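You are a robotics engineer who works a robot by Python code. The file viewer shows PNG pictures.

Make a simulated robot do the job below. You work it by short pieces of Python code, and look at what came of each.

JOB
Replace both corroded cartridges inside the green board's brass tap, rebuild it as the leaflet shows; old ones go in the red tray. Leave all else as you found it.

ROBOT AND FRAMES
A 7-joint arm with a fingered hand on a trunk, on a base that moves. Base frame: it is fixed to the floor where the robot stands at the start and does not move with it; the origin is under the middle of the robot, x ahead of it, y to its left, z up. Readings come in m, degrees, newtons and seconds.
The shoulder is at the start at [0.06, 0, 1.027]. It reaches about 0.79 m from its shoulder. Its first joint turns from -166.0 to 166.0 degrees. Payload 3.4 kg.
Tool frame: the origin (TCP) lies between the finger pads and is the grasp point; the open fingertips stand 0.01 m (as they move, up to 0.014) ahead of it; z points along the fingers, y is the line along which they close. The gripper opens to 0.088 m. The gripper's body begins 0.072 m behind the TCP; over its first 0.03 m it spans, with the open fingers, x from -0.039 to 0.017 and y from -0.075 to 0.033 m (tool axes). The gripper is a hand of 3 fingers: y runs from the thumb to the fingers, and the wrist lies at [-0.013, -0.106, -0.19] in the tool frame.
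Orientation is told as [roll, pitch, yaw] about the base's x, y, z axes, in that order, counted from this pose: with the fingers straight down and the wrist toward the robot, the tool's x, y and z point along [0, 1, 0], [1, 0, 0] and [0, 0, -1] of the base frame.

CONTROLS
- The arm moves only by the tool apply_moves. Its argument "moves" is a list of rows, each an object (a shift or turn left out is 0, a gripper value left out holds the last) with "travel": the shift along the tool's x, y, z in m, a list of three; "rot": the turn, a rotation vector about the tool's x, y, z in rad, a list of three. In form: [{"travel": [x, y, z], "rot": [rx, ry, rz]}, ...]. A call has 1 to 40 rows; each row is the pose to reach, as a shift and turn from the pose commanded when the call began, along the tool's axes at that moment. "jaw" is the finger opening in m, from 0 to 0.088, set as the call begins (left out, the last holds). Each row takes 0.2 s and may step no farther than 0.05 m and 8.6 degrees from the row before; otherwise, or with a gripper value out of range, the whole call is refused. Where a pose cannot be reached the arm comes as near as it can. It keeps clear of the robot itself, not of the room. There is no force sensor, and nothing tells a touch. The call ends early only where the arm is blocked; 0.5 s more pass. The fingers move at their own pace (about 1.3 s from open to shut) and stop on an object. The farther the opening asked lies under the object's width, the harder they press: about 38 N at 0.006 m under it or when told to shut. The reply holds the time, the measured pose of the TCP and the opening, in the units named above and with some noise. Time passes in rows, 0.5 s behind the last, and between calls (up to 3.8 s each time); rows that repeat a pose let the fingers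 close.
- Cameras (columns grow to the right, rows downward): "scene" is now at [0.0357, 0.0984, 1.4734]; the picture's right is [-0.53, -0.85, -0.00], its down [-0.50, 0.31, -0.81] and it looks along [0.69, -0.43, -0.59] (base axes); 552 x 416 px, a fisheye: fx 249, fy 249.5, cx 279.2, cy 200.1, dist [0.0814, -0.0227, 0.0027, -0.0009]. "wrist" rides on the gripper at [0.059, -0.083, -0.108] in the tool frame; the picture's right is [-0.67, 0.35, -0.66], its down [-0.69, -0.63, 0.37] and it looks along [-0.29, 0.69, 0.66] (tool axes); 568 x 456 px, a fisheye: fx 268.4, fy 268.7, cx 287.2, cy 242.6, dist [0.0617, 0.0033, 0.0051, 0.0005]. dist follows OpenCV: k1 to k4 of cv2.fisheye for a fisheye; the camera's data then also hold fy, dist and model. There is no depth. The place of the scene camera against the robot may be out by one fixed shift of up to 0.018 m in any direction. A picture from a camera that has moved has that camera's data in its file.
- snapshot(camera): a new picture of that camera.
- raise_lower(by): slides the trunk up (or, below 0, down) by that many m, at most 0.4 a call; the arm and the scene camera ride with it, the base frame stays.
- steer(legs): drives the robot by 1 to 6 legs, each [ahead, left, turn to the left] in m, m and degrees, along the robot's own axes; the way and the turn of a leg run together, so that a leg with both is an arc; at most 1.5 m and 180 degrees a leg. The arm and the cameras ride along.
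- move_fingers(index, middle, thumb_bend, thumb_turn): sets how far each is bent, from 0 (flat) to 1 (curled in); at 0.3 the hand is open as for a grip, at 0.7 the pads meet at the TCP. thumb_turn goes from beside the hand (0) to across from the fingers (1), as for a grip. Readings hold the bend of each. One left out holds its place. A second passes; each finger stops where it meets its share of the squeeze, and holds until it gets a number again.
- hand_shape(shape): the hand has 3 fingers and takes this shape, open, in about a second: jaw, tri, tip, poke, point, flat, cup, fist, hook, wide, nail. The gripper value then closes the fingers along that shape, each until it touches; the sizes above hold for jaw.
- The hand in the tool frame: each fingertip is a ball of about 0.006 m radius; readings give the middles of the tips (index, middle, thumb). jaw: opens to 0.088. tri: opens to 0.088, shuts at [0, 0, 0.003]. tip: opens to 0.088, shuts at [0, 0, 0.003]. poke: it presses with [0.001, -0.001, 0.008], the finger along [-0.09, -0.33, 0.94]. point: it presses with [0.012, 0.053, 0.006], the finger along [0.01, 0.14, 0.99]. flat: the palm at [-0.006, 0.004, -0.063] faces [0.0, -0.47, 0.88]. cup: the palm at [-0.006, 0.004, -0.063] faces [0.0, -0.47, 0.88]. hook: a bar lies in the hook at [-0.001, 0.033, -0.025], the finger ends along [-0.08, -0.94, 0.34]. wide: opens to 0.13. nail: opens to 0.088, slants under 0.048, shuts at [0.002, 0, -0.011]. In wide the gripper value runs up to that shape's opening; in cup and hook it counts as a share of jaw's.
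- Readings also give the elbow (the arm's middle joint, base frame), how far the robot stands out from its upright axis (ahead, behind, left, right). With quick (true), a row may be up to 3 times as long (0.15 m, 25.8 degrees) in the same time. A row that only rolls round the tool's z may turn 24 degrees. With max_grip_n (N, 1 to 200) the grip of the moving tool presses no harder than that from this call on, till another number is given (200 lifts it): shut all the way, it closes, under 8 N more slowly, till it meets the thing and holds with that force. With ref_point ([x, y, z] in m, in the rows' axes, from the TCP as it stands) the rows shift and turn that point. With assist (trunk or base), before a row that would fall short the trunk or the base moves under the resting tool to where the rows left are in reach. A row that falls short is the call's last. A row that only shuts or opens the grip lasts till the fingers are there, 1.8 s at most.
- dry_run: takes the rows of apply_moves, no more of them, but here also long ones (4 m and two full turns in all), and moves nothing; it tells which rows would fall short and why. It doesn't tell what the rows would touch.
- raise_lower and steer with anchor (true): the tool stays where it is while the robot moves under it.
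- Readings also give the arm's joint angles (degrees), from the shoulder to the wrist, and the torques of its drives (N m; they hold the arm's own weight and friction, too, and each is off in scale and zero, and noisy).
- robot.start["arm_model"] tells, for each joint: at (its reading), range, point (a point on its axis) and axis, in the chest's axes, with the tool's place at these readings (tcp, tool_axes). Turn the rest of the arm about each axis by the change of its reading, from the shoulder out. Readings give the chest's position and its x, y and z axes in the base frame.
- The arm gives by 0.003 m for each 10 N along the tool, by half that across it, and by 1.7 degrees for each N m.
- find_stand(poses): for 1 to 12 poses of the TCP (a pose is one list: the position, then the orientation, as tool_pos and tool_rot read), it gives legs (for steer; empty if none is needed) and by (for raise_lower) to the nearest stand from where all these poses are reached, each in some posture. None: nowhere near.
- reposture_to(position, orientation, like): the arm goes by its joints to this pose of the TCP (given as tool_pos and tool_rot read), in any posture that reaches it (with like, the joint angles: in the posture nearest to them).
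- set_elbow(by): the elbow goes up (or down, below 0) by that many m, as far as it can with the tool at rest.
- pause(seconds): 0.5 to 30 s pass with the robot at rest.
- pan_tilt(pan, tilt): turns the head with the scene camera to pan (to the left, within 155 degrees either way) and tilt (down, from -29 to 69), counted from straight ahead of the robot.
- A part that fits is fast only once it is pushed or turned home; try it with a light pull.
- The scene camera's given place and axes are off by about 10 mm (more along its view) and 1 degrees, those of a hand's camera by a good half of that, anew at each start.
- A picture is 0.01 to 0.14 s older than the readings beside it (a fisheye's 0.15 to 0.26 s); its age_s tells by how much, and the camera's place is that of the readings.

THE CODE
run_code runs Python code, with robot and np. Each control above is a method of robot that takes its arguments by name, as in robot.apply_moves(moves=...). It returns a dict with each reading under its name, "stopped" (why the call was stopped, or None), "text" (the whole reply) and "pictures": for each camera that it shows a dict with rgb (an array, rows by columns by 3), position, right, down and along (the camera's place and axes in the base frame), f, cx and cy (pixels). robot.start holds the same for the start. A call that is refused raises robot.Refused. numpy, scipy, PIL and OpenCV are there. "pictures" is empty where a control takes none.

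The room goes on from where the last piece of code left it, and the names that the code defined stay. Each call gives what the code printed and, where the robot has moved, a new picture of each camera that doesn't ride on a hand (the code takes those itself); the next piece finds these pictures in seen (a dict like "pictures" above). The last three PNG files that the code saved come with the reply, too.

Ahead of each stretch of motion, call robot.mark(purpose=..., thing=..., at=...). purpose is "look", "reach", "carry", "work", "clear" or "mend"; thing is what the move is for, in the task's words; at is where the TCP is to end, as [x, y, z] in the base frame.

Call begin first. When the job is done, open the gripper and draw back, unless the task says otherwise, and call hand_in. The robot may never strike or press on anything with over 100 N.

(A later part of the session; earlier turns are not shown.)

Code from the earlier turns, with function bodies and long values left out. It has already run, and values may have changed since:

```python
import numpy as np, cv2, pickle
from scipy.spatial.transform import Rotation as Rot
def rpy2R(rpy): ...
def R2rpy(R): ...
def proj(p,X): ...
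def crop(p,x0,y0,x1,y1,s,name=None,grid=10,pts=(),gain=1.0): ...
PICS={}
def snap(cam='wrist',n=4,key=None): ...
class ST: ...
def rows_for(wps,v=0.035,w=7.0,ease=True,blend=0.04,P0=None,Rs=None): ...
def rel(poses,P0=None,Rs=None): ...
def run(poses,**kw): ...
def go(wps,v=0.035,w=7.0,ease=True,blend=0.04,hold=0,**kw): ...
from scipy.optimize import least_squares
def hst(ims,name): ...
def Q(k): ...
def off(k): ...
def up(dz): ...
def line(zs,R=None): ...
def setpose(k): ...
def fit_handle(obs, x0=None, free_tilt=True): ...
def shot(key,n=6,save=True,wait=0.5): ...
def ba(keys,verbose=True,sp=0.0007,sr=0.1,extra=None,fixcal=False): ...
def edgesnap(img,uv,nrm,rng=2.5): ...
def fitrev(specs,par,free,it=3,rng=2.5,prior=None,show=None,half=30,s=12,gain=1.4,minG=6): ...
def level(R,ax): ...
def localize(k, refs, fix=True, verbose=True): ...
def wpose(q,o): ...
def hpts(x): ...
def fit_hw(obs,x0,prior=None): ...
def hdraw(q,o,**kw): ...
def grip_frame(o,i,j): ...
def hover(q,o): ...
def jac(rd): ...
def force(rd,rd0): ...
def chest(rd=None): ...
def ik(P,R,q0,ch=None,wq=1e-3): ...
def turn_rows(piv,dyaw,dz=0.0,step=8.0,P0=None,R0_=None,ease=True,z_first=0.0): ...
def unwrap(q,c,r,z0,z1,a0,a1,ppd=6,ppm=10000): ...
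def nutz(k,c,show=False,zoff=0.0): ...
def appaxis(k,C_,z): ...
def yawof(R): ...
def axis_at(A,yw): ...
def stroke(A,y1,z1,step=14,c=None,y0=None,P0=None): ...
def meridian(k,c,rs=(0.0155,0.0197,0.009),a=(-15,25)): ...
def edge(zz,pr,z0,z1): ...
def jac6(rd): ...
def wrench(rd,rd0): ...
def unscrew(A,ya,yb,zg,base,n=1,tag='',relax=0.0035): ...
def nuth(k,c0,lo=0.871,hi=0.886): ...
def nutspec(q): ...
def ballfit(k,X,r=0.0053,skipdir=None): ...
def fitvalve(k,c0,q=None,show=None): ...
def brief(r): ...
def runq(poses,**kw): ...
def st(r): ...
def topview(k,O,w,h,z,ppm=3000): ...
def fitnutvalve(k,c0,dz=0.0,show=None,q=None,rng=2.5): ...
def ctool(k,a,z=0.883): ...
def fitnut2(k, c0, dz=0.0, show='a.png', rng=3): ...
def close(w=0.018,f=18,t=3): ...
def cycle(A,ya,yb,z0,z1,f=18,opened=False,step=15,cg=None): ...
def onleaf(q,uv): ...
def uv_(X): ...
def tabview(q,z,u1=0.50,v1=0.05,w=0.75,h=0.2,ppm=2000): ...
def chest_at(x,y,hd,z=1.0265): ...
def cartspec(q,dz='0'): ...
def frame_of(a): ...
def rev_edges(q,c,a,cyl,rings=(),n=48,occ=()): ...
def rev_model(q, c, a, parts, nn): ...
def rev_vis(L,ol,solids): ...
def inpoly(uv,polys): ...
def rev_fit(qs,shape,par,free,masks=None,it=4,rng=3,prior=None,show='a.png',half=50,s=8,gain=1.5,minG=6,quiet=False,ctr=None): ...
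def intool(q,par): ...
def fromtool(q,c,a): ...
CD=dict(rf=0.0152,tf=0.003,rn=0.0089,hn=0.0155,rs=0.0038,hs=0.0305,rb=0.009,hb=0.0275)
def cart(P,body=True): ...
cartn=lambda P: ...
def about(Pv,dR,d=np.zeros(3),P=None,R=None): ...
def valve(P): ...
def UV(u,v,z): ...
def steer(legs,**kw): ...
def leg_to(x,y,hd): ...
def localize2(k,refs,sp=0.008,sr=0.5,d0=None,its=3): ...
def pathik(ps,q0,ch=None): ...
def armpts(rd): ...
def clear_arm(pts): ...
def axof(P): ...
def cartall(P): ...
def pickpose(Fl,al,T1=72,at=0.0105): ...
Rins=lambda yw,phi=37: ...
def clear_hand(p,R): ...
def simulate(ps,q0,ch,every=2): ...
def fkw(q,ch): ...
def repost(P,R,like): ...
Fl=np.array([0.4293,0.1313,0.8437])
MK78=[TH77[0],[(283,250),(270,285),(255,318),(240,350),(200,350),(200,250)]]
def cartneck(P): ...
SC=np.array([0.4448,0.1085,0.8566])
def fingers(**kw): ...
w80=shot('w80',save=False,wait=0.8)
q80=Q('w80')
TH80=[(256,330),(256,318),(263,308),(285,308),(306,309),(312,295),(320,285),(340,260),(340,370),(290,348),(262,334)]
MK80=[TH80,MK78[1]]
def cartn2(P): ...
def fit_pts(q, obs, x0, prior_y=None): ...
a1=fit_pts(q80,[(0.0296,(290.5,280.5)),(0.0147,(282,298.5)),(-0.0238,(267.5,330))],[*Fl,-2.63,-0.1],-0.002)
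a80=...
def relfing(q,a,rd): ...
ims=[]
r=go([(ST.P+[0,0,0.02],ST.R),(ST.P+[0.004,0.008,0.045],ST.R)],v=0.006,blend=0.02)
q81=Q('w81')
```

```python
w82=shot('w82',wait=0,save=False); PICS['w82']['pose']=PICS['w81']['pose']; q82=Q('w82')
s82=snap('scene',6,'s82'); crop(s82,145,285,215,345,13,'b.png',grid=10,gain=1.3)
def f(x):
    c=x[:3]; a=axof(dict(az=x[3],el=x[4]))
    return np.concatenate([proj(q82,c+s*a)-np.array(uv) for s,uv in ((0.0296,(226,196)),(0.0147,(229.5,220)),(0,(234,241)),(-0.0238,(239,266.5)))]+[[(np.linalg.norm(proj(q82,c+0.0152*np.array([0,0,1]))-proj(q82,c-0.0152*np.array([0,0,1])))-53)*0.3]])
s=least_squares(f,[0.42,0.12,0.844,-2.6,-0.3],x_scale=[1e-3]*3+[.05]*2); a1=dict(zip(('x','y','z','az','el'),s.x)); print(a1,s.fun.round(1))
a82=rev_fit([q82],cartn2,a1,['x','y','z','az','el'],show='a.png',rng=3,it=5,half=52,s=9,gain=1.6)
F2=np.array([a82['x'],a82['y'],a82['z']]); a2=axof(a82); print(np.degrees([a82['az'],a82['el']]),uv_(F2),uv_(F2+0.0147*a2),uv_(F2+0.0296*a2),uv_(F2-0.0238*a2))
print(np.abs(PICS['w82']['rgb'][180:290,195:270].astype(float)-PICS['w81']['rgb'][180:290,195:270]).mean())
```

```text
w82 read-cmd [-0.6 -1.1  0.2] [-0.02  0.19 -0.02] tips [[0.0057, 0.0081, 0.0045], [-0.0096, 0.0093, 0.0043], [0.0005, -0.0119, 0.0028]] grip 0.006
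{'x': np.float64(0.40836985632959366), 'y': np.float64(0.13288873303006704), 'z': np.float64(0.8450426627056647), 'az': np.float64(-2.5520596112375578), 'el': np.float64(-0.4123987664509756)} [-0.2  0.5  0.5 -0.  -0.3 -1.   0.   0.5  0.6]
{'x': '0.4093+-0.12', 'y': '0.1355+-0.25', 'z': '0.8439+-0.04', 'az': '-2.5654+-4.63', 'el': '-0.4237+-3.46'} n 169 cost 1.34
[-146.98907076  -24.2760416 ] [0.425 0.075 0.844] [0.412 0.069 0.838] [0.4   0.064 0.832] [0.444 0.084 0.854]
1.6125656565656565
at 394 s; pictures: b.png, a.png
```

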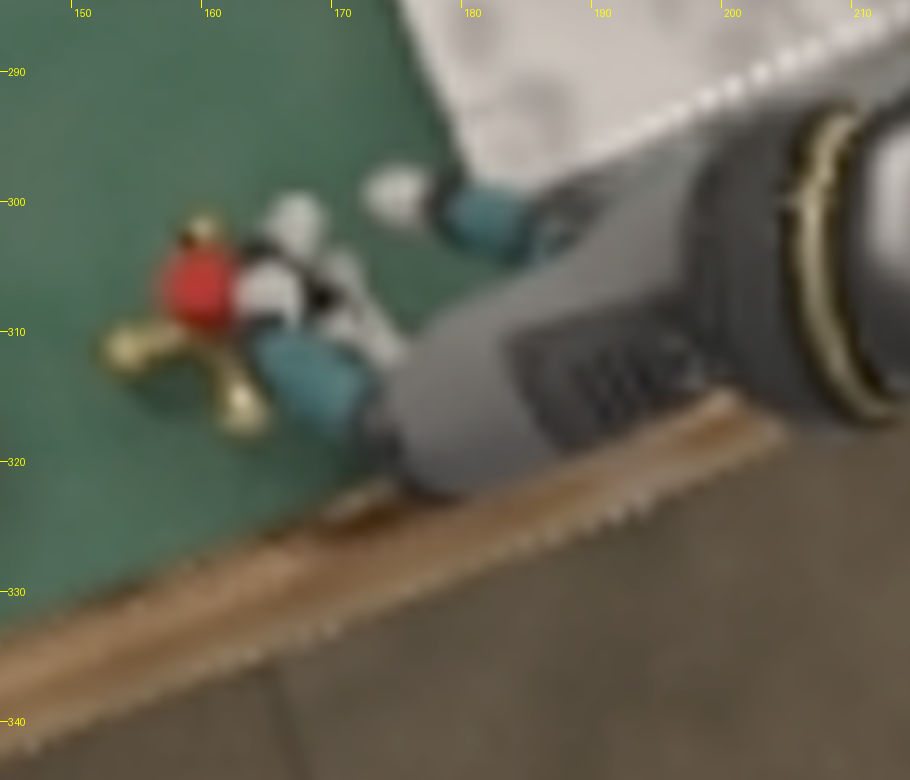

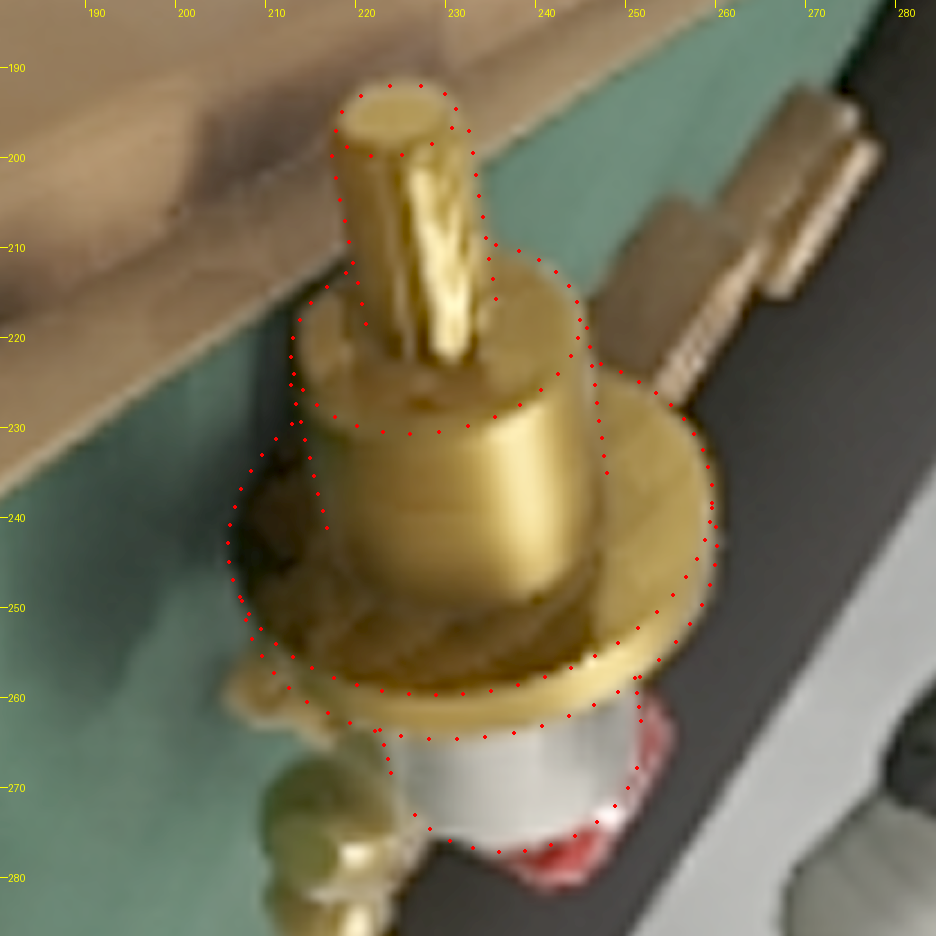

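```python
Gp,Rp=pickpose(F2,a2,T1=88,at=0.0104); hdir=-np.array([a2[0],a2[1],0]); hdir/=np.linalg.norm(hdir)
Pre=Gp-0.036*hdir+[0,0,0.002]; print(Gp,Pre,R2rpy(Rp))
wps=[(Pre+[0,0,0.035]+0.004*hdir,(Rot.from_matrix(ST.R)*Rot.from_rotvec((Rot.from_matrix(ST.R).inv()*Rot.from_matrix(Rp)).as_rotvec()*0.6)).as_matrix()),(Pre,Rp)]
ps=rows_for(wps,v=0.012,w=4,blend=0.02); simulate(ps+[(Gp,Rp)],ST.r['joint angles'],chest(ST.r),2)
rr=robot.dry_run(moves=rel(ps+[(Gp,Rp)])); print(rr['text'][:200])
if rr['text'].startswith('every'):
    robot.mark(purpose='mend',thing='fallen new cartridge',at=Gp.tolist())
    r=run(ps,jaw=0.028,max_grip_n=6)
    w83=shot('w83'); q83=Q('w83'); s83=snap('scene',6,'s83'); crop(s83,145,290,215,350,13,'b.png',grid=10,gain=1.3)
    rev_fit([q83],cartn2,a82,[],show='a.png',half=52,s=9,gain=1.6);
```

```text
[0.3989167  0.12995974 0.83971574] [0.3687283  0.11034697 0.84171574] [-88.           0.         123.01092924]
0 [0.42  0.132 0.885] [ -4  29   1 133 -59 -66 -64] e 0.0 arm-spout 0.124 hand spout/table [0.103 0.047] wrist [ 0.32 -0.05  0.95]
2 [0.402 0.125 0.882] [ -3  30   1 137 -59 -72 -70] e 0.0 arm-spout 0.143 hand spout/table [0.112 0.045] wrist [ 0.3  -0.06  0.94]
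4 [0.382 0.117 0.878] [ -2  32   0 140 -59 -78 -78] e 0.0 arm-spout 0.163 hand spout/table [0.121 0.051] wrist [ 0.28 -0.07  0.92]
6 [0.371 0.112 0.866] [ -1  39   0 140 -60 -84 -85] e 0.0 arm-spout 0.172 hand spout/table [0.135 0.05 ] wrist [ 0.27 -0.08  0.9 ]
8 [0.369 0.111 0.846] [  0  47   0 137 -61 -90 -91] e 0.0 arm-spout 0.161 hand spout/table [0.152 0.045] wrist [ 0.27 -0.08  0.87]
10 [0.399 0.13  0.84 ] [ -1  50   1 129 -59 -87 -88] e 0.0 arm-spout 0.142 hand spout/table [0.152 0.013] wrist [ 0.3  -0.06  0.86]
10 [0.399 0.13  0.84 ] [ -1  50   1 129 -59 -87 -88] e 0.0 arm-spout 0.142 hand spout/table [0.152 0.013] wrist [ 0.3  -0.06  0.86]
every row is in reach
fingertips at the last pose, as now bent (base frame): [[0.398, 0.139, 0.834], [0.398, 0.14, 0.85], [0.407, 0.121, 0.84]]
t 396.3 stop None pos [0.3689, 0.1092, 0.8412] rot [-88.1, -0.2, 122.8] err mm [ 0.2 -1.1 -0.5] deg [ 0.2  0.  -0.2] grip 0.0277
   q [0.5, 48.8, -0.2, 135.5, -61.9, -90.7, -92.5] tq [0.47, -7.89, 0.85, -0.97, 0.0, -0.75, -0.04] trunk 1.0266
w83 read-cmd [ 0.1 -0.7 -0.1] [ 0.17 -0.03 -0.18] tips [[0.0048, 0.0201, 0.0043], [-0.01, 0.0201, 0.0027], [-0.0006, -0.0212, 0.002]] grip 0.0277
at 397 s; pictures: scene, w.png, b.png, a.png
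```

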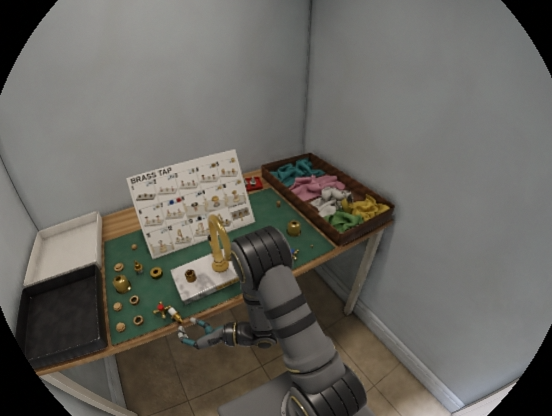

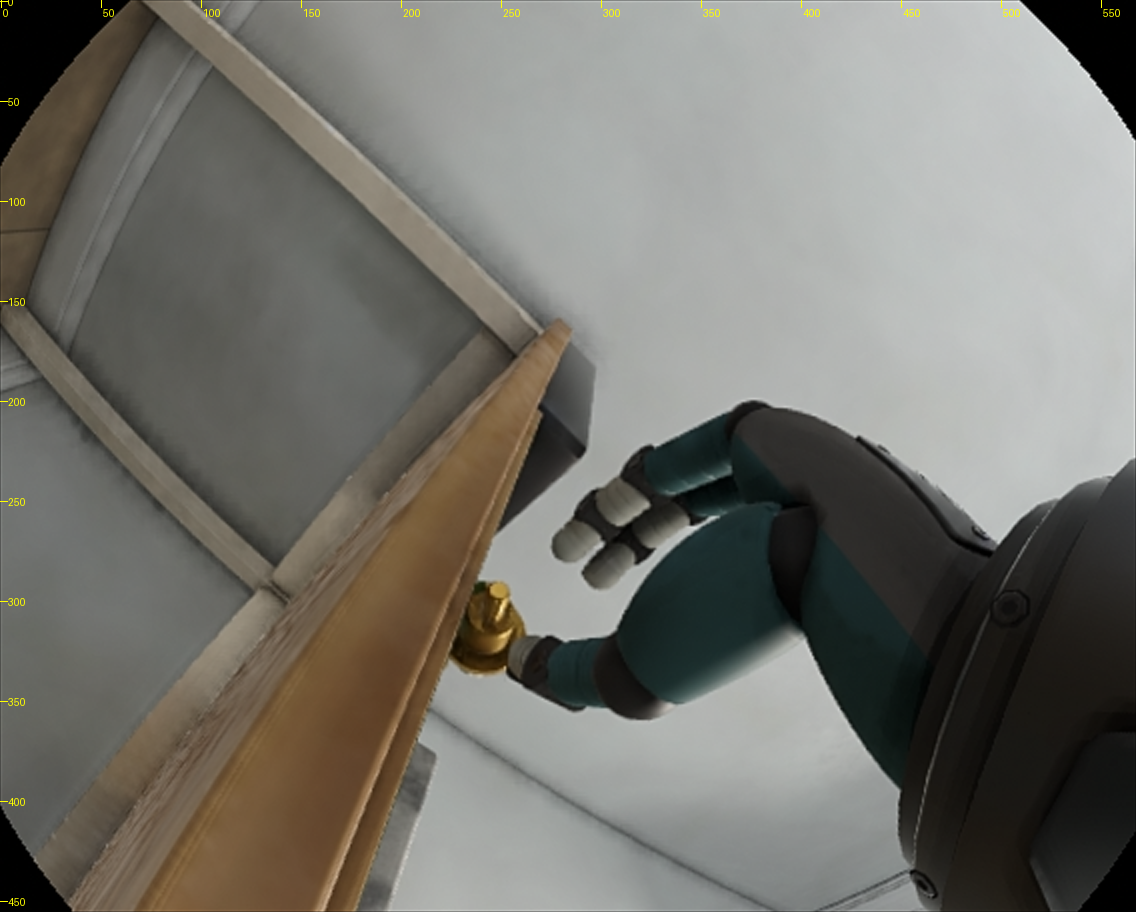

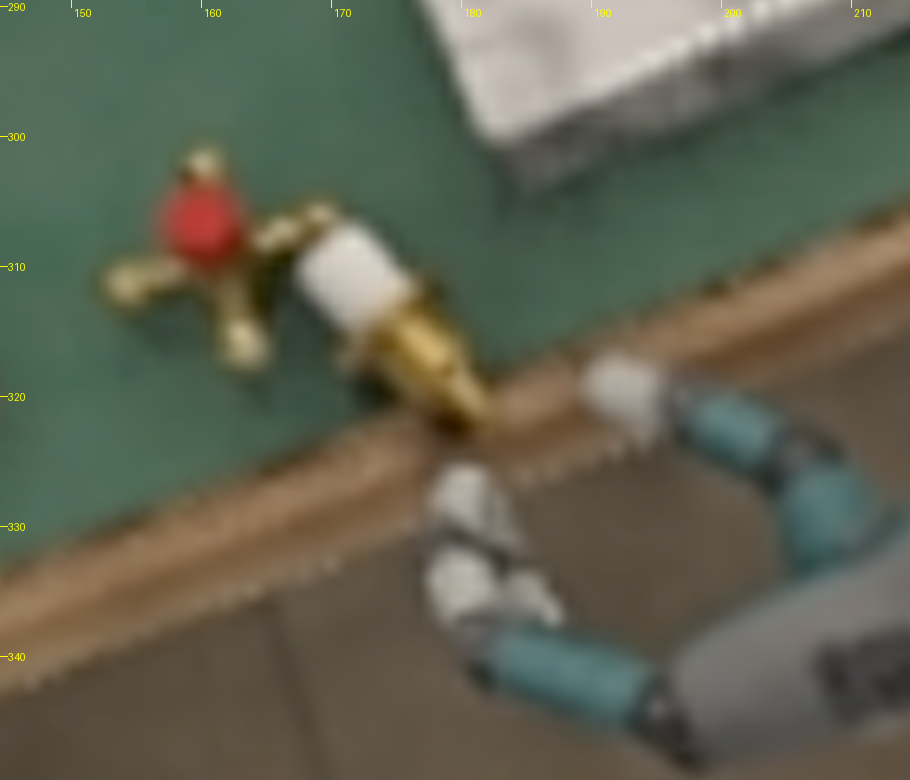

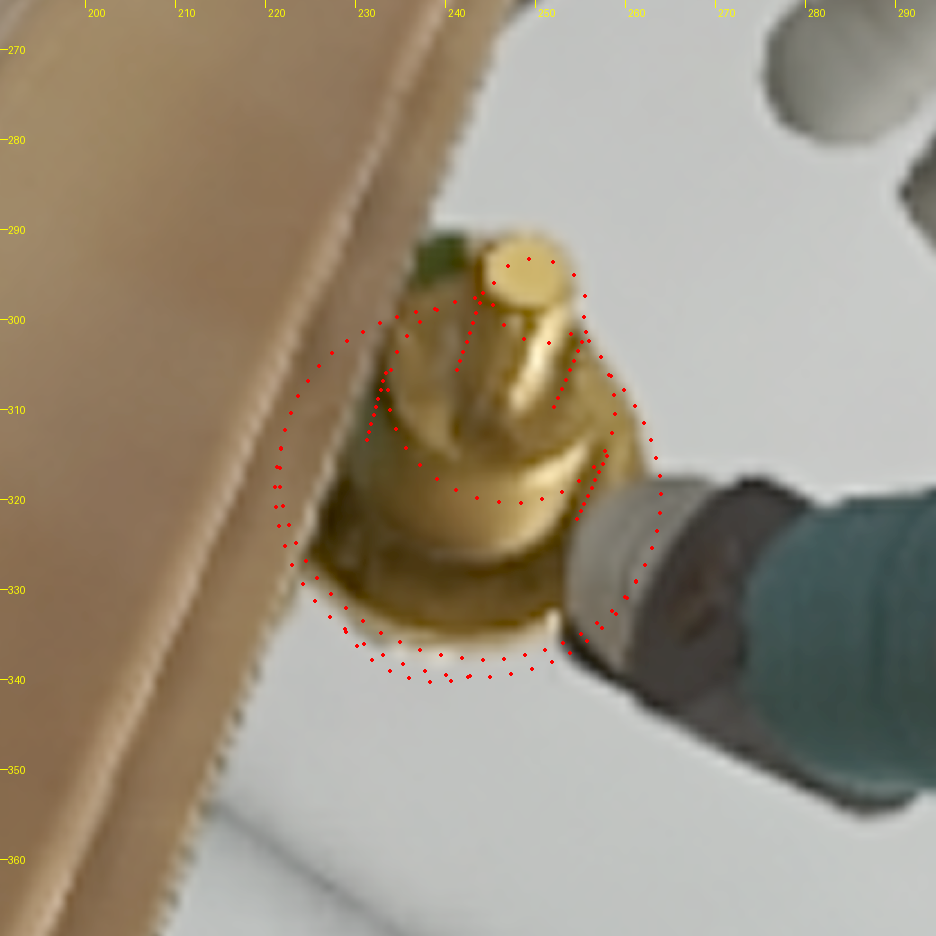

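```python
MK83=[[(251,337),(252,322),(260,315),(290,315),(310,300),(310,370),(270,355)],[(247,265),(236,295),(223,330),(212,360),(190,360),(190,265)]]
a1={**a82}; a1['y']+=0.003; a1['x']+=0.001
a83=rev_fit([q82,q83],cartn2,a1,['x','y','z','az','el'],show='a.png',rng=3,it=6,half=48,s=8,gain=1.6,masks=[[],MK83])
F3=np.array([a83['x'],a83['y'],a83['z']]); a3=axof(a83); print(np.degrees([a83['az'],a83['el']]),uv_(F3))
# head camera: anchor on slab corner, handle cap and the hand's fingertips
S=s83; anc=[(SC,(182.3,300.3)),(np.array([0.442,0.177,0.862]),(160,306.5))]
dd_=np.mean([np.array(uv)-proj(S,X) for X,uv in anc],0); print([np.round(np.array(uv)-proj(S,X),1) for X,uv in anc])
pts=[(*(proj(S,F3+s_*a3)+dd_),(255,0,0)) for s_ in (-0.0238,-0.004,0,0.0147,0.0296)]+[(*(proj(S,q83['tP']+q83['tR']@np.array(t))+dd_),(0,255,255)) for t in w83['rd']['fingertips']]
crop(S,160,298,200,335,22,'b.png',grid=10,gain=1.3,pts=pts)
relfing(q83,a83,w83['rd']);
```

```text
{'x': '0.4110+-0.07', 'y': '0.1396+-0.13', 'z': '0.8437+-0.04', 'az': '-2.5585+-3.67', 'el': '-0.4263+-2.59'} n 277 cost 1.95
[-146.59218657  -24.42233277] [0.427 0.079 0.844]
[array([ 5.3, -0.7]), array([ 6. , -0.3])]
c [-3.8  2.3 51.6] axis [ 0.443 -0.01  -0.896] phi 26.3
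    idx a 46.0 b 13.3 y 18.3 r 22.6
    mid a 40.9 b 27.2 y 18.3 r 32.8
    th a 46.1 b 19.1 y -23.0 r 29.9
at 397 s; pictures: a.png, b.png
```

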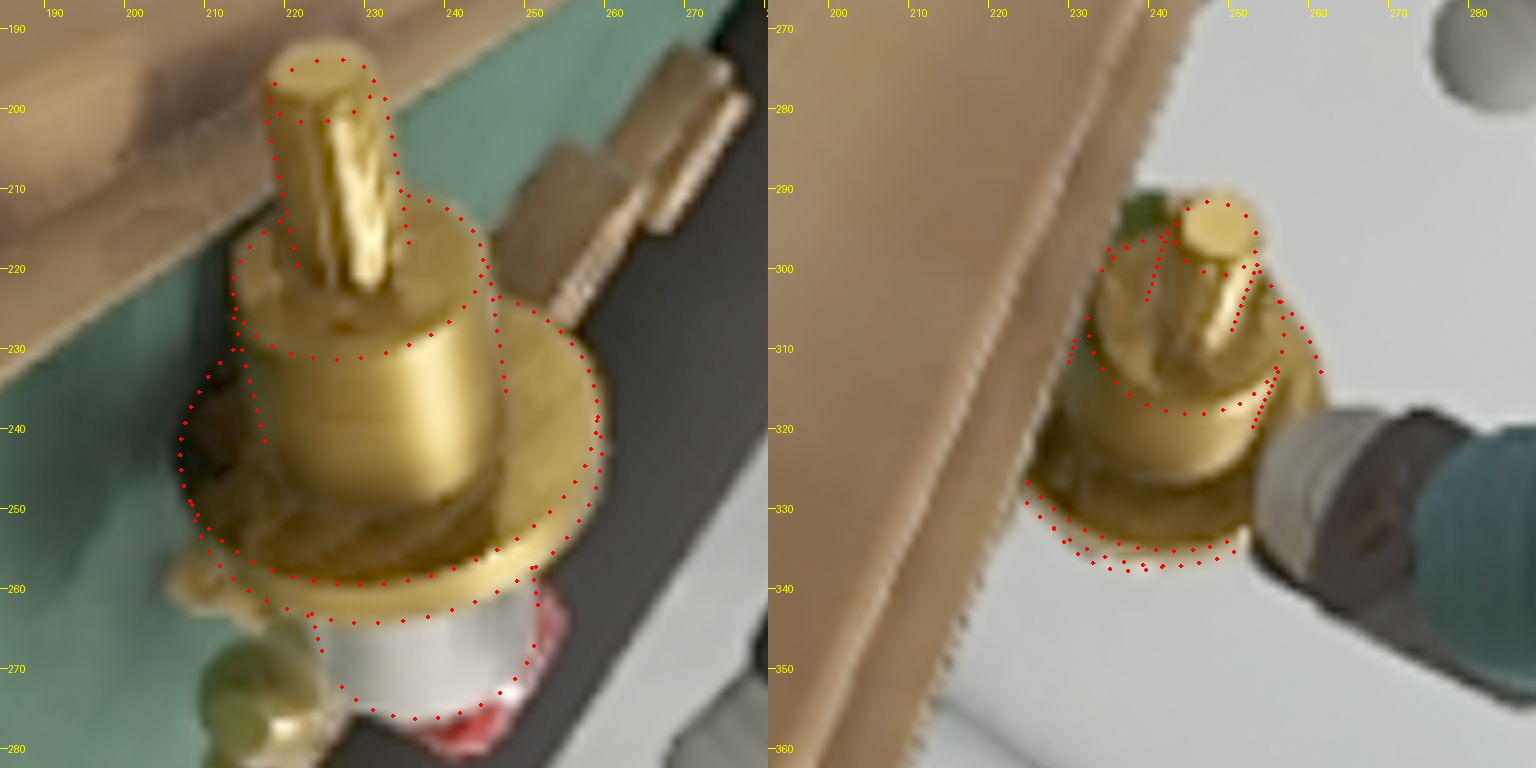

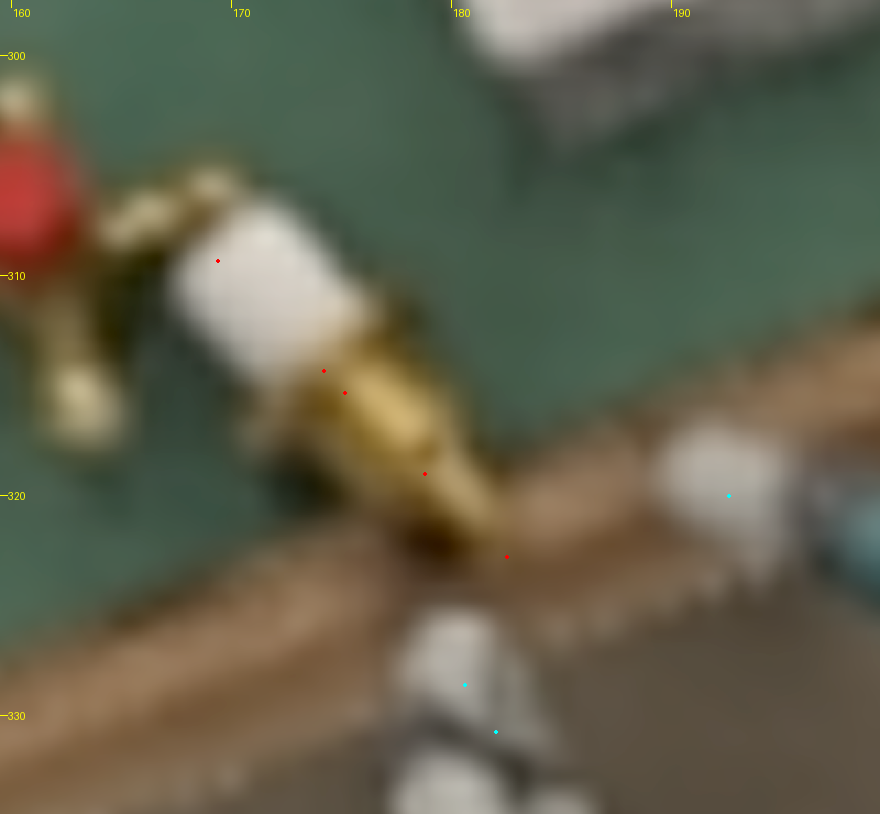

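```python
a83b=rev_fit([q83],cartn2,a83,['x','y','z','az','el'],show=None,rng=2,it=4,masks=[MK83],prior={'y':(0.1382,0.0003),'az':(a83['az'],0.01),'el':(a83['el'],0.01)})
F3=np.array([a83b['x'],a83b['y'],a83b['z']]); a3=axof(a83b)
Gp,Rp=pickpose(F3,a3,T1=88,at=0.0104); Gp=Gp-Rp@np.array([-0.0005,0.0005,0])-np.array([0.0,-0.0007,0.0]); print(Gp,R2rpy(Rp))
r=go([(Gp-0.02*Rp[:,2],Rp),(Gp,Rp)],v=0.007,blend=0.01)
w84=shot('w84',save=False); q84=Q('w84'); s84=snap('scene',6,'s84'); S=s84
pts=[(*(proj(S,F3+s_*a3)+dd_),(255,0,0)) for s_ in (-0.0238,-0.004,0,0.0147,0.0296)]+[(*(proj(S,q84['tP']+q84['tR']@np.array(t))+dd_),(0,255,255)) for t in w84['rd']['fingertips']]
crop(S,160,298,200,335,22,'b.png',grid=10,gain=1.3,pts=pts)
rev_fit([q84],cartn2,a83b,[],show='a.png',half=52,s=9,gain=2.0); relfing(q84,a83b,w84['rd']);
```

```text
{'x': '0.4096+-0.24', 'y': '0.1379+-0.40', 'z': '0.8426+-0.22', 'az': '-2.5750+-5.02', 'el': '-0.4132+-5.22'} n 104 cost 1.78
[0.39938041 0.1327131  0.83798323] [-88.           0.         122.46388641]
t 398.7 stop None pos [0.3995, 0.1327, 0.8378] rot [-88.1, -0.1, 122.3] err mm [ 0.1 -0.  -0.2] deg [ 0.1 -0.  -0.2] grip 0.0277
   q [-1.1, 50.1, 2.2, 128.8, -58.4, -86.6, -88.7] tq [-0.26, -8.15, 1.01, -1.36, 0.08, -0.71, -0.05] trunk 1.0266
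w84 read-cmd [-0.7  0.1 -0.2] [ 0.14 -0.05 -0.05] tips [[0.0048, 0.0201, 0.0043], [-0.01, 0.0201, 0.0027], [-0.0006, -0.0212, 0.002]] grip 0.0277
c [-5.2 -1.5 11.8] axis [ 0.431 -0.001 -0.902] phi 25.6
    idx a 11.0 b -5.8 y 21.7 r 22.4
    mid a 6.1 b 8.3 y 21.7 r 23.2
    th a 10.8 b 0.1 y -19.6 r 19.6
at 399 s; pictures: scene, b.png, a.png
```

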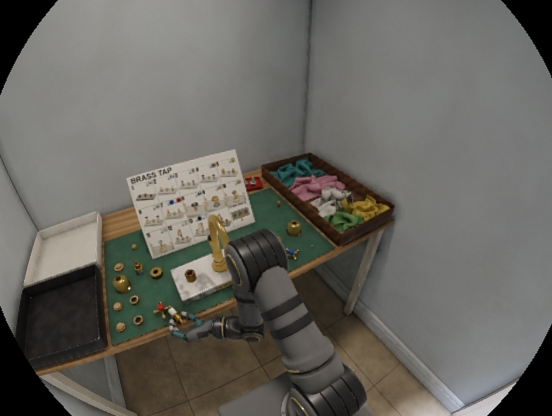

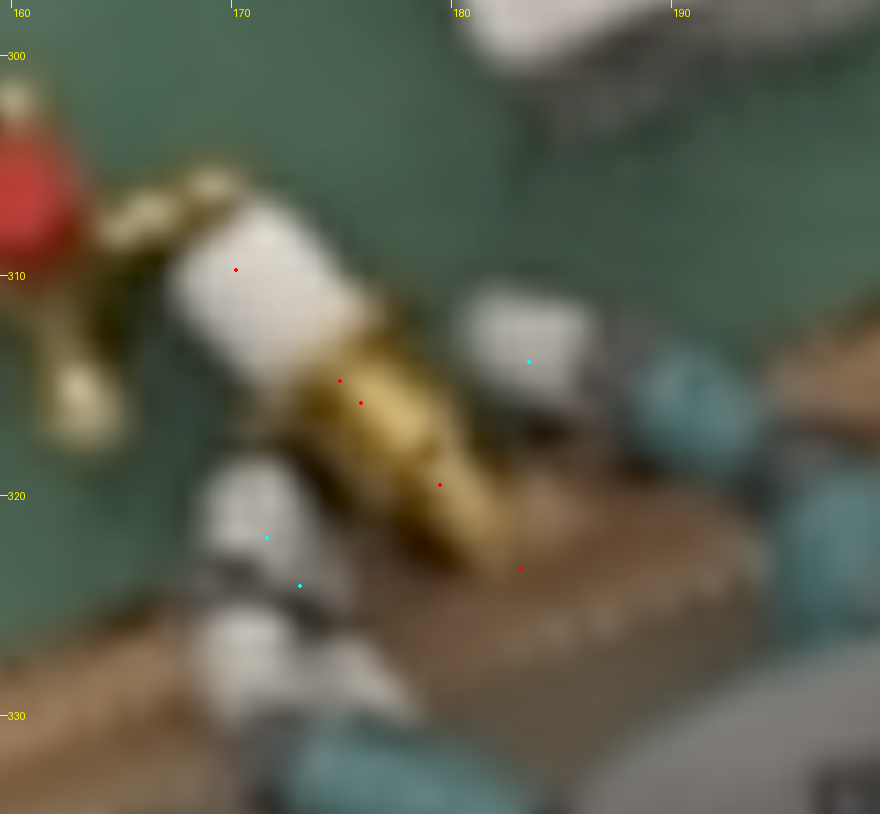

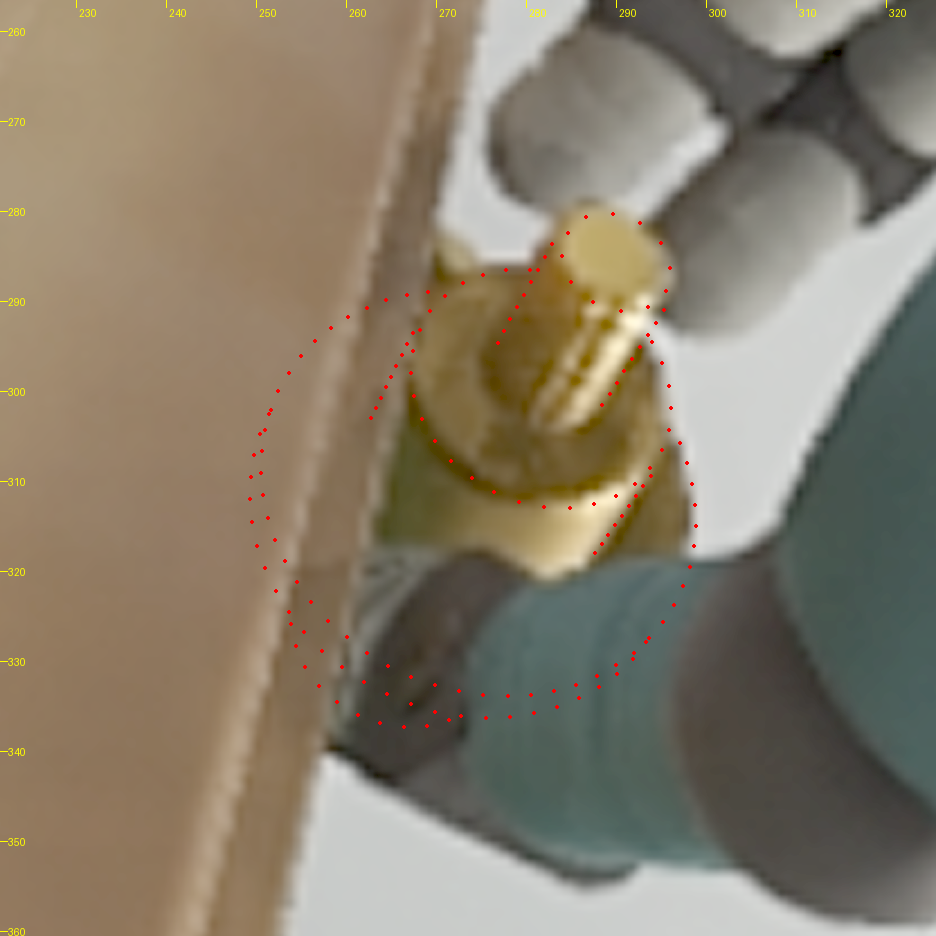

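```python
P1_=ST.P+np.array([0,0,0.0012])+0.0007*hdir
r=runq([(P1_,ST.R)]); 
r=runq([(ST.P,ST.R)],jaw=0.0,max_grip_n=6); print(st(r),r['bend'],r['fingertips'])
w85=shot('w85',save=False,wait=1.0); q85=Q('w85'); print(ST.r['bend'])
s85=snap('scene',6,'s85'); crop(s85,160,298,200,335,22,'b.png',grid=10,gain=1.3)
rev_fit([q85],cartn2,a83b,[],show='a.png',half=52,s=9,gain=2.0); relfing(q85,a83b,w85['rd']);
```

```text
t 401.2 err [-0.4  1.4  0.6] yaw 122.5 grip 0.0116 q [-1, 50, 2, 129, -58, -86, -89] [0.66, 0.69, 0.6, 1.0] [[0.0053, 0.011, 0.0027], [-0.0097, 0.006, 0.0047], [-0.0001, -0.0182, 0.0033]]
w85 read-cmd [-0.5 -0.3  0.6] [ 0.09  0.06 -0.17] tips [[0.005, 0.0095, 0.0026], [-0.0086, 0.0072, 0.0027], [-0.0003, -0.016, 0.003]] grip 0.0101
[0.66, 0.69, 0.62, 1.0]
c [-3.2 -1.1 11.3] axis [ 0.433 -0.004 -0.901] phi 25.7
    idx a 11.3 b -3.6 y 10.7 r 11.2
    mid a 5.3 b 8.6 y 8.3 r 12.0
    th a 8.7 b 1.0 y -14.9 r 14.9
at 402 s; pictures: scene, b.png, a.png
```

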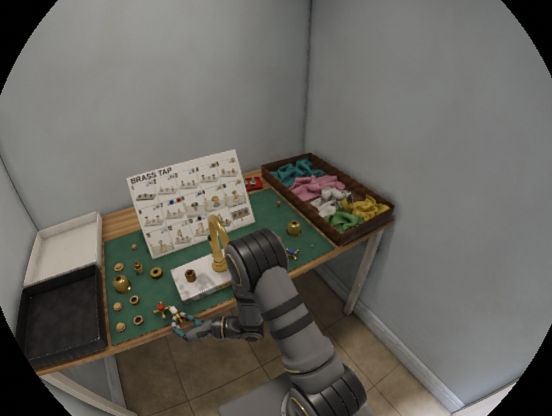

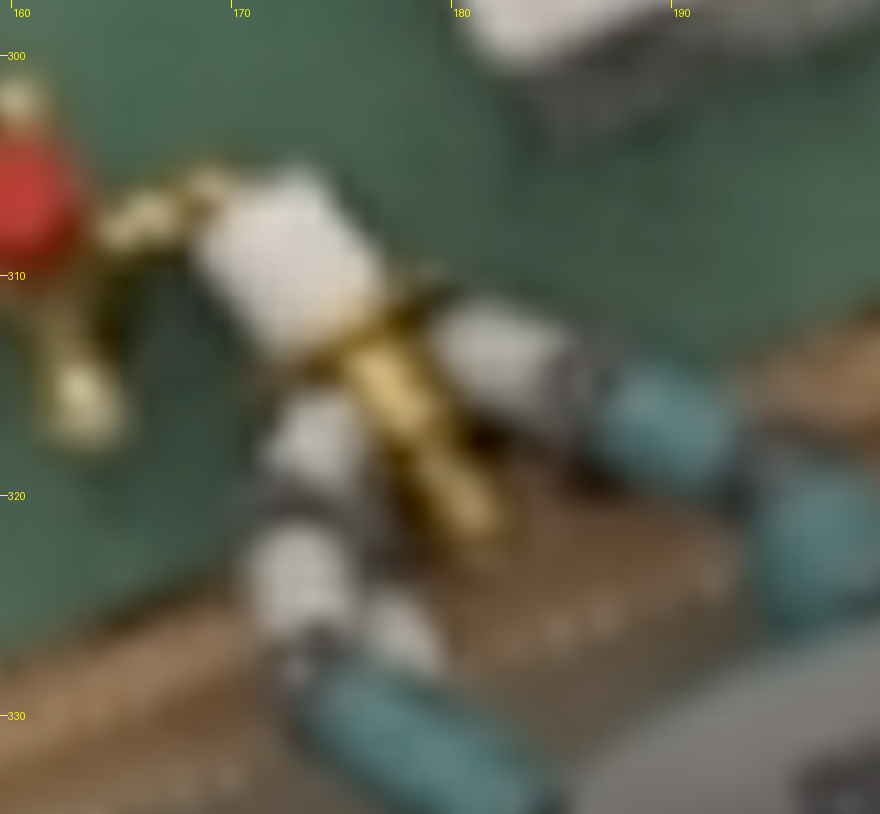

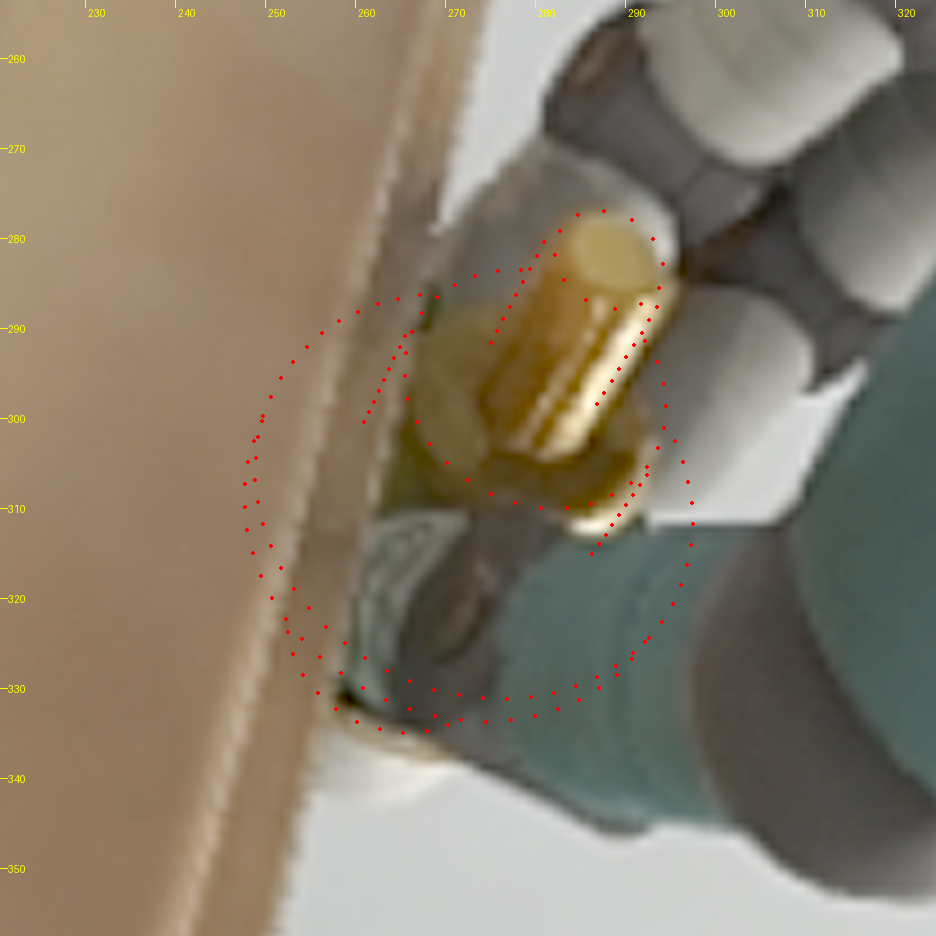

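```python
def grip(r): return f"t {r['time_s']} grip {r['grip_width']} {r['bend']} {np.round(np.array(r['fingertips'])*1e3,1).tolist()}"
r=runq([(ST.P+np.array([0.0006,0,0.0015])*k,ST.R) for k in (0.5,1.5,2.5,3.3)]); print(grip(r))
w86=shot('w86',save=False,wait=1.0); q86=Q('w86'); print(grip(ST.r))
s86=snap('scene',6,'s86'); crop(s86,160,298,200,335,22,'b.png',grid=10,gain=1.3)
crop(q86,225,250,330,355,9,'a.png',grid=10,gain=2.0);
```

```text
t 403.3 grip 0.0103 [0.66, 0.69, 0.62, 1.0] [[5.0, 9.5, 2.6], [-8.6, 7.2, 2.7], [-0.3, -16.0, 3.0]]
w86 read-cmd [-0.5  0.9  0.5] [ 0.07  0.09 -0.13] tips [[0.005, 0.0095, 0.0026], [-0.0086, 0.0072, 0.0027], [-0.0003, -0.016, 0.003]] grip 0.0103
t 404.3 grip 0.0103 [0.66, 0.69, 0.62, 1.0] [[5.0, 9.5, 2.6], [-8.6, 7.2, 2.7], [-0.3, -16.0, 3.0]]
at 404 s; pictures: scene, b.png, a.png
```

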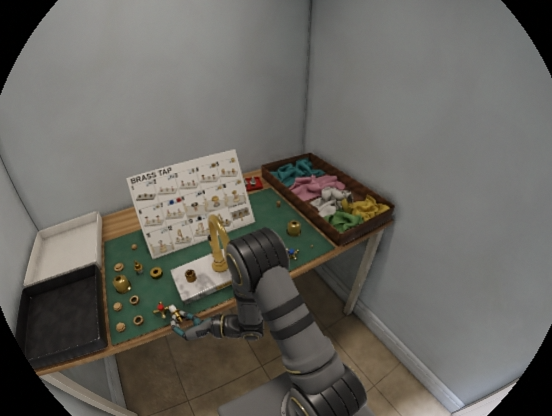

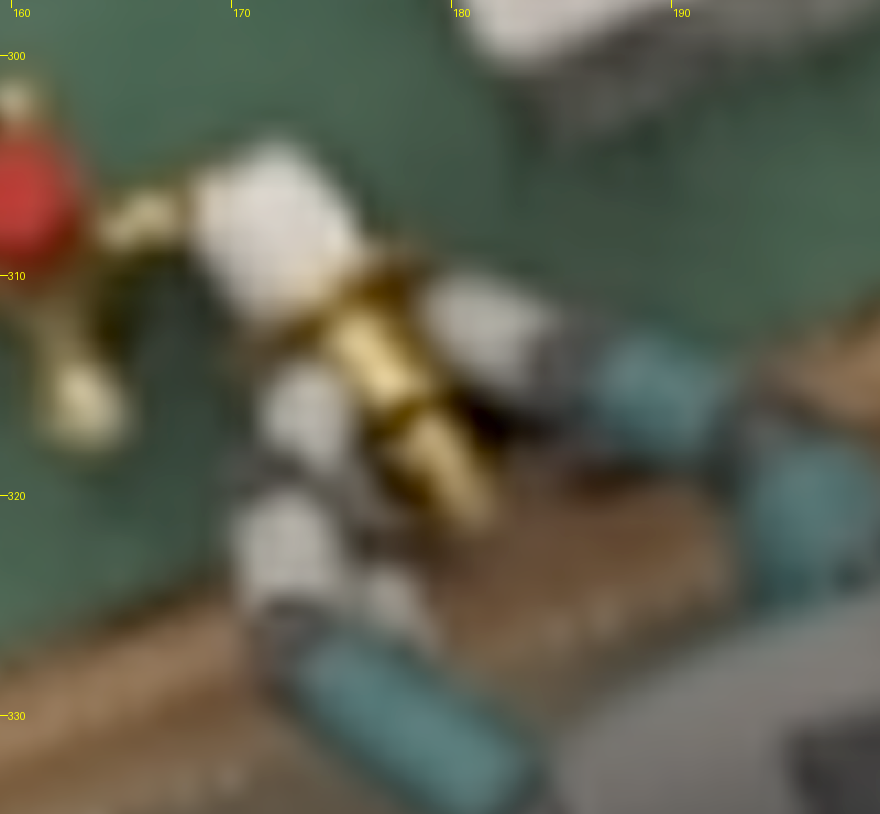

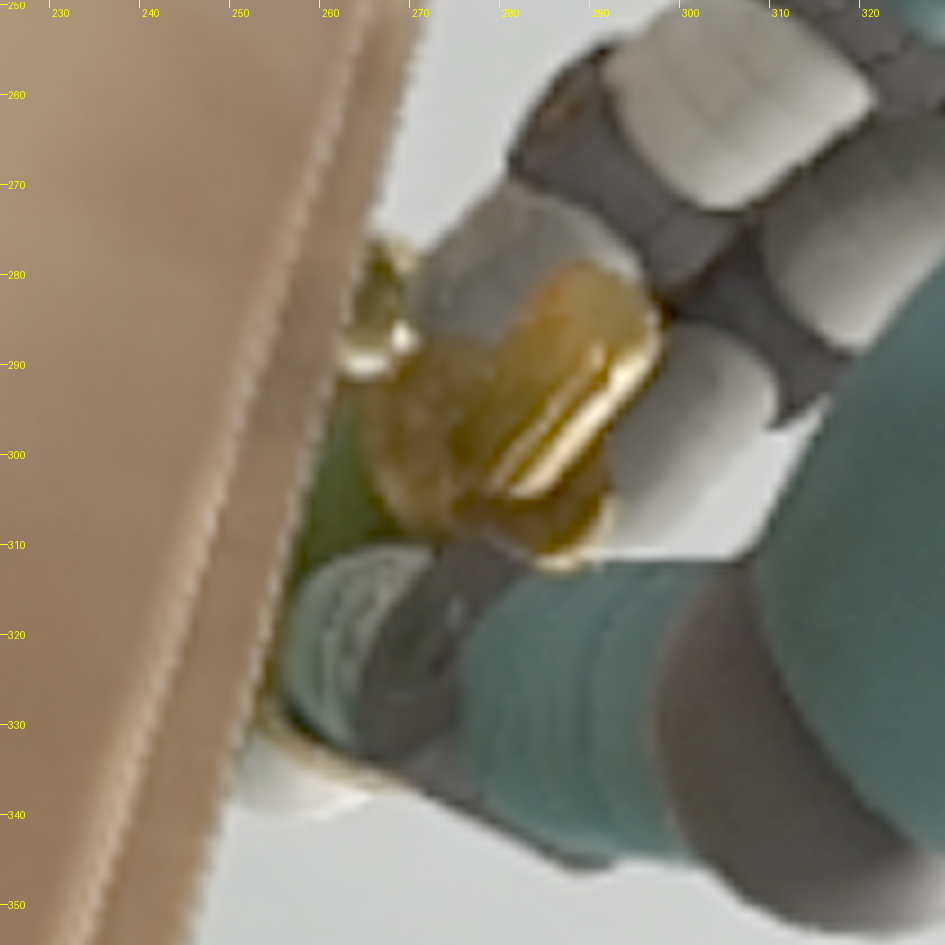

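```python
ch=chest(ST.r); qn=np.array(ST.r['joint angles'])
Ra=rpy2R([-66,0,118]); Pa=np.array([0.445,0.15,0.925])
ps=rows_for([(ST.P+[0.004,0,0.028],ST.R),(Pa,Ra)],v=0.01,w=3.5,blend=0.02); o=simulate(ps,qn,ch,3); qa=o[-1][0]
for yw,Pb in ((-20,np.array([0.49,0.125,0.935])),(-45,np.array([0.49,0.125,0.935]))):
    Rb=Rins(yw,0)
    ob=ik(Pb,Rb,np.array([0,25,15,105,-60,50,100.]),ch); print(np.round(ob[0]),round(ob[1],3)); qb=ob[0]
    for s_ in np.linspace(0,1,9):
        P_,R_,pts=fkw(qa+(qb-qa)*s_,ch); print(round(s_,2),np.round(P_,3),np.round(R2rpy(R_)),np.round(clear_hand(P_,R_),3),clear_arm(pts).min(),'tip',np.round(P_+0.036*R_[:,2],3))
```

```text
0 [0.402 0.133 0.848] [ -1  48   2 129 -58 -86 -87] e 0.0 arm-spout 0.142 hand spout/table [0.147 0.009] wrist [ 0.3  -0.06  0.87]
3 [0.408 0.134 0.873] [ -1  42   2 131 -58 -83 -84] e 0.0 arm-spout 0.143 hand spout/table [0.128 0.025] wrist [ 0.3  -0.06  0.89]
6 [0.423 0.14  0.895] [ -3  31   3 132 -58 -70 -69] e 0.0 arm-spout 0.127 hand spout/table [0.106 0.035] wrist [ 0.32 -0.04  0.94]
9 [0.439 0.147 0.916] [ -4  23   3 129 -62 -58 -53] e 0.0 arm-spout 0.099 hand spout/table [0.097 0.055] wrist [ 0.34 -0.03  0.99]
11 [0.445 0.15  0.925] [ -5  21   3 127 -66 -53 -45] e 0.0 arm-spout 0.094 hand spout/table [0.096 0.068] wrist [ 0.35 -0.02  1.01]
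[ -9.  28.  25.  93. -56.  54.  90.] 0.001
0.0 [0.445 0.15  0.925] [-66.  -0. 118.] [0.096 0.068] 0.094 tip [0.474 0.165 0.91 ]
0.12 [0.463 0.148 0.905] [-53.  -3. 106.] [0.101 0.077] 0.092 tip [0.49  0.157 0.884]
0.25 [0.478 0.144 0.893] [-41.  -5.  92.] [0.107 0.077] 0.099 tip [0.501 0.147 0.866]
0.38 [0.488 0.14  0.888] [-30.  -5.  75.] [0.113 0.078] 0.112 tip [0.506 0.138 0.857]
0.5 [0.494 0.136 0.889] [-22.  -5.  58.] [0.117 0.083] 0.13 tip [0.507 0.131 0.856]
0.62 [0.497 0.134 0.895] [-15.  -3.  39.] [0.122 0.091] 0.149 tip [0.505 0.128 0.86 ]
0.75 [0.498 0.131 0.905] [-9. -2. 20.] [0.13  0.103] 0.164 tip [0.501 0.127 0.869]
0.88 [0.495 0.129 0.919] [-4. -1. -0.] [0.127 0.118] 0.174 tip [0.496 0.126 0.883]
1.0 [0.49  0.125 0.935] [  0.  -0. -20.] [0.112 0.135] 0.183 tip [0.49  0.125 0.899]
[-17.  37.  21.  79. -52.  73. 107.] 0.003
0.0 [0.445 0.15  0.925] [-66.  -0. 118.] [0.096 0.068] 0.094 tip [0.474 0.165 0.91 ]
0.12 [0.471 0.147 0.901] [-51.  -3. 104.] [0.102 0.075] 0.09 tip [0.498 0.156 0.878]
0.25 [0.491 0.143 0.886] [-38.  -4.  87.] [0.112 0.071] 0.1 tip [0.514 0.144 0.858]
0.38 [0.505 0.138 0.881] [-28.  -4.  67.] [0.113 0.071] 0.119 tip [0.521 0.134 0.849]
0.5 [0.512 0.135 0.882] [-19.  -2.  46.] [0.122 0.076] 0.142 tip [0.522 0.128 0.849]
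0.62 [0.514 0.133 0.89 ] [-13.  -1.  24.] [0.136 0.086] 0.164 tip [0.518 0.126 0.855]
0.75 [0.511 0.132 0.901] [-8.  0.  1.] [0.135 0.099] 0.185 tip [0.511 0.127 0.866]
0.88 [0.503 0.13  0.916] [ -4.   1. -22.] [0.118 0.115] 0.195 tip [0.502 0.128 0.88 ]
1.0 [0.49  0.125 0.935] [  0.   0. -45.] [0.112 0.135] 0.207 tip [0.49  0.125 0.899]
at 404 s; pictures: none, as the robot has not moved
```

```python
Pa=np.array([0.452,0.17,0.948])
ps=rows_for([(ST.P+[0.004,0,0.03],ST.R),(Pa,Ra)],v=0.011,w=3.5,blend=0.02)
r=run(ps); print(grip(r))
w87=shot('w87',save=True); q87=Q('w87'); print(grip(ST.r))
a1=fromtool(q87,np.array([-0.003,-0.003,0.0115]),np.array([0.3,0.1,-0.95]))
def azel(P):
    a=axof(P); a=a/np.linalg.norm(a); return dict(x=P['x'],y=P['y'],z=P['z'],az=np.arctan2(a[1],a[0]),el=np.arcsin(a[2]))
def fromtool2(q,c,a):
    X=q['tP']+q['tR']@c; A=q['tR']@a/np.linalg.norm(a); return dict(x=X[0],y=X[1],z=X[2],az=np.arctan2(A[1],A[0]),el=np.arcsin(A[2]))
crop(q87,225,250,330,355,9,'a.png',grid=10,gain=1.6);
```

```text
t 407.4 stop None pos [0.4516, 0.1702, 0.9487] rot [-66.3, 0.0, 117.8] err mm [-0.4  0.2  0.7] deg [ 0.1 -0.3 -0.2] grip 0.0109
   q [-6.1, 18.7, 5.2, 124.1, -66.6, -48.9, -40.0] tq [0.44, -7.52, 0.34, -4.36, 0.31, -0.67, -0.03] trunk 1.0266
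t 407.4 grip 0.0109 [0.66, 0.68, 0.61, 1.0] [[5.0, 9.5, 2.6], [-9.9, 7.4, 5.0], [-1.4, -15.5, 2.0]]
w87 read-cmd [ 0.6 -0.4  0.1] [ 0.17 -0.24 -0.21] tips [[0.005, 0.0095, 0.0026], [-0.0099, 0.0074, 0.005], [-0.0014, -0.0155, 0.002]] grip 0.0109
t 407.9 grip 0.0109 [0.66, 0.68, 0.61, 1.0] [[5.0, 9.5, 2.6], [-9.9, 7.4, 5.0], [-1.4, -15.5, 2.0]]
at 408 s; pictures: scene, w.png, a.png
```

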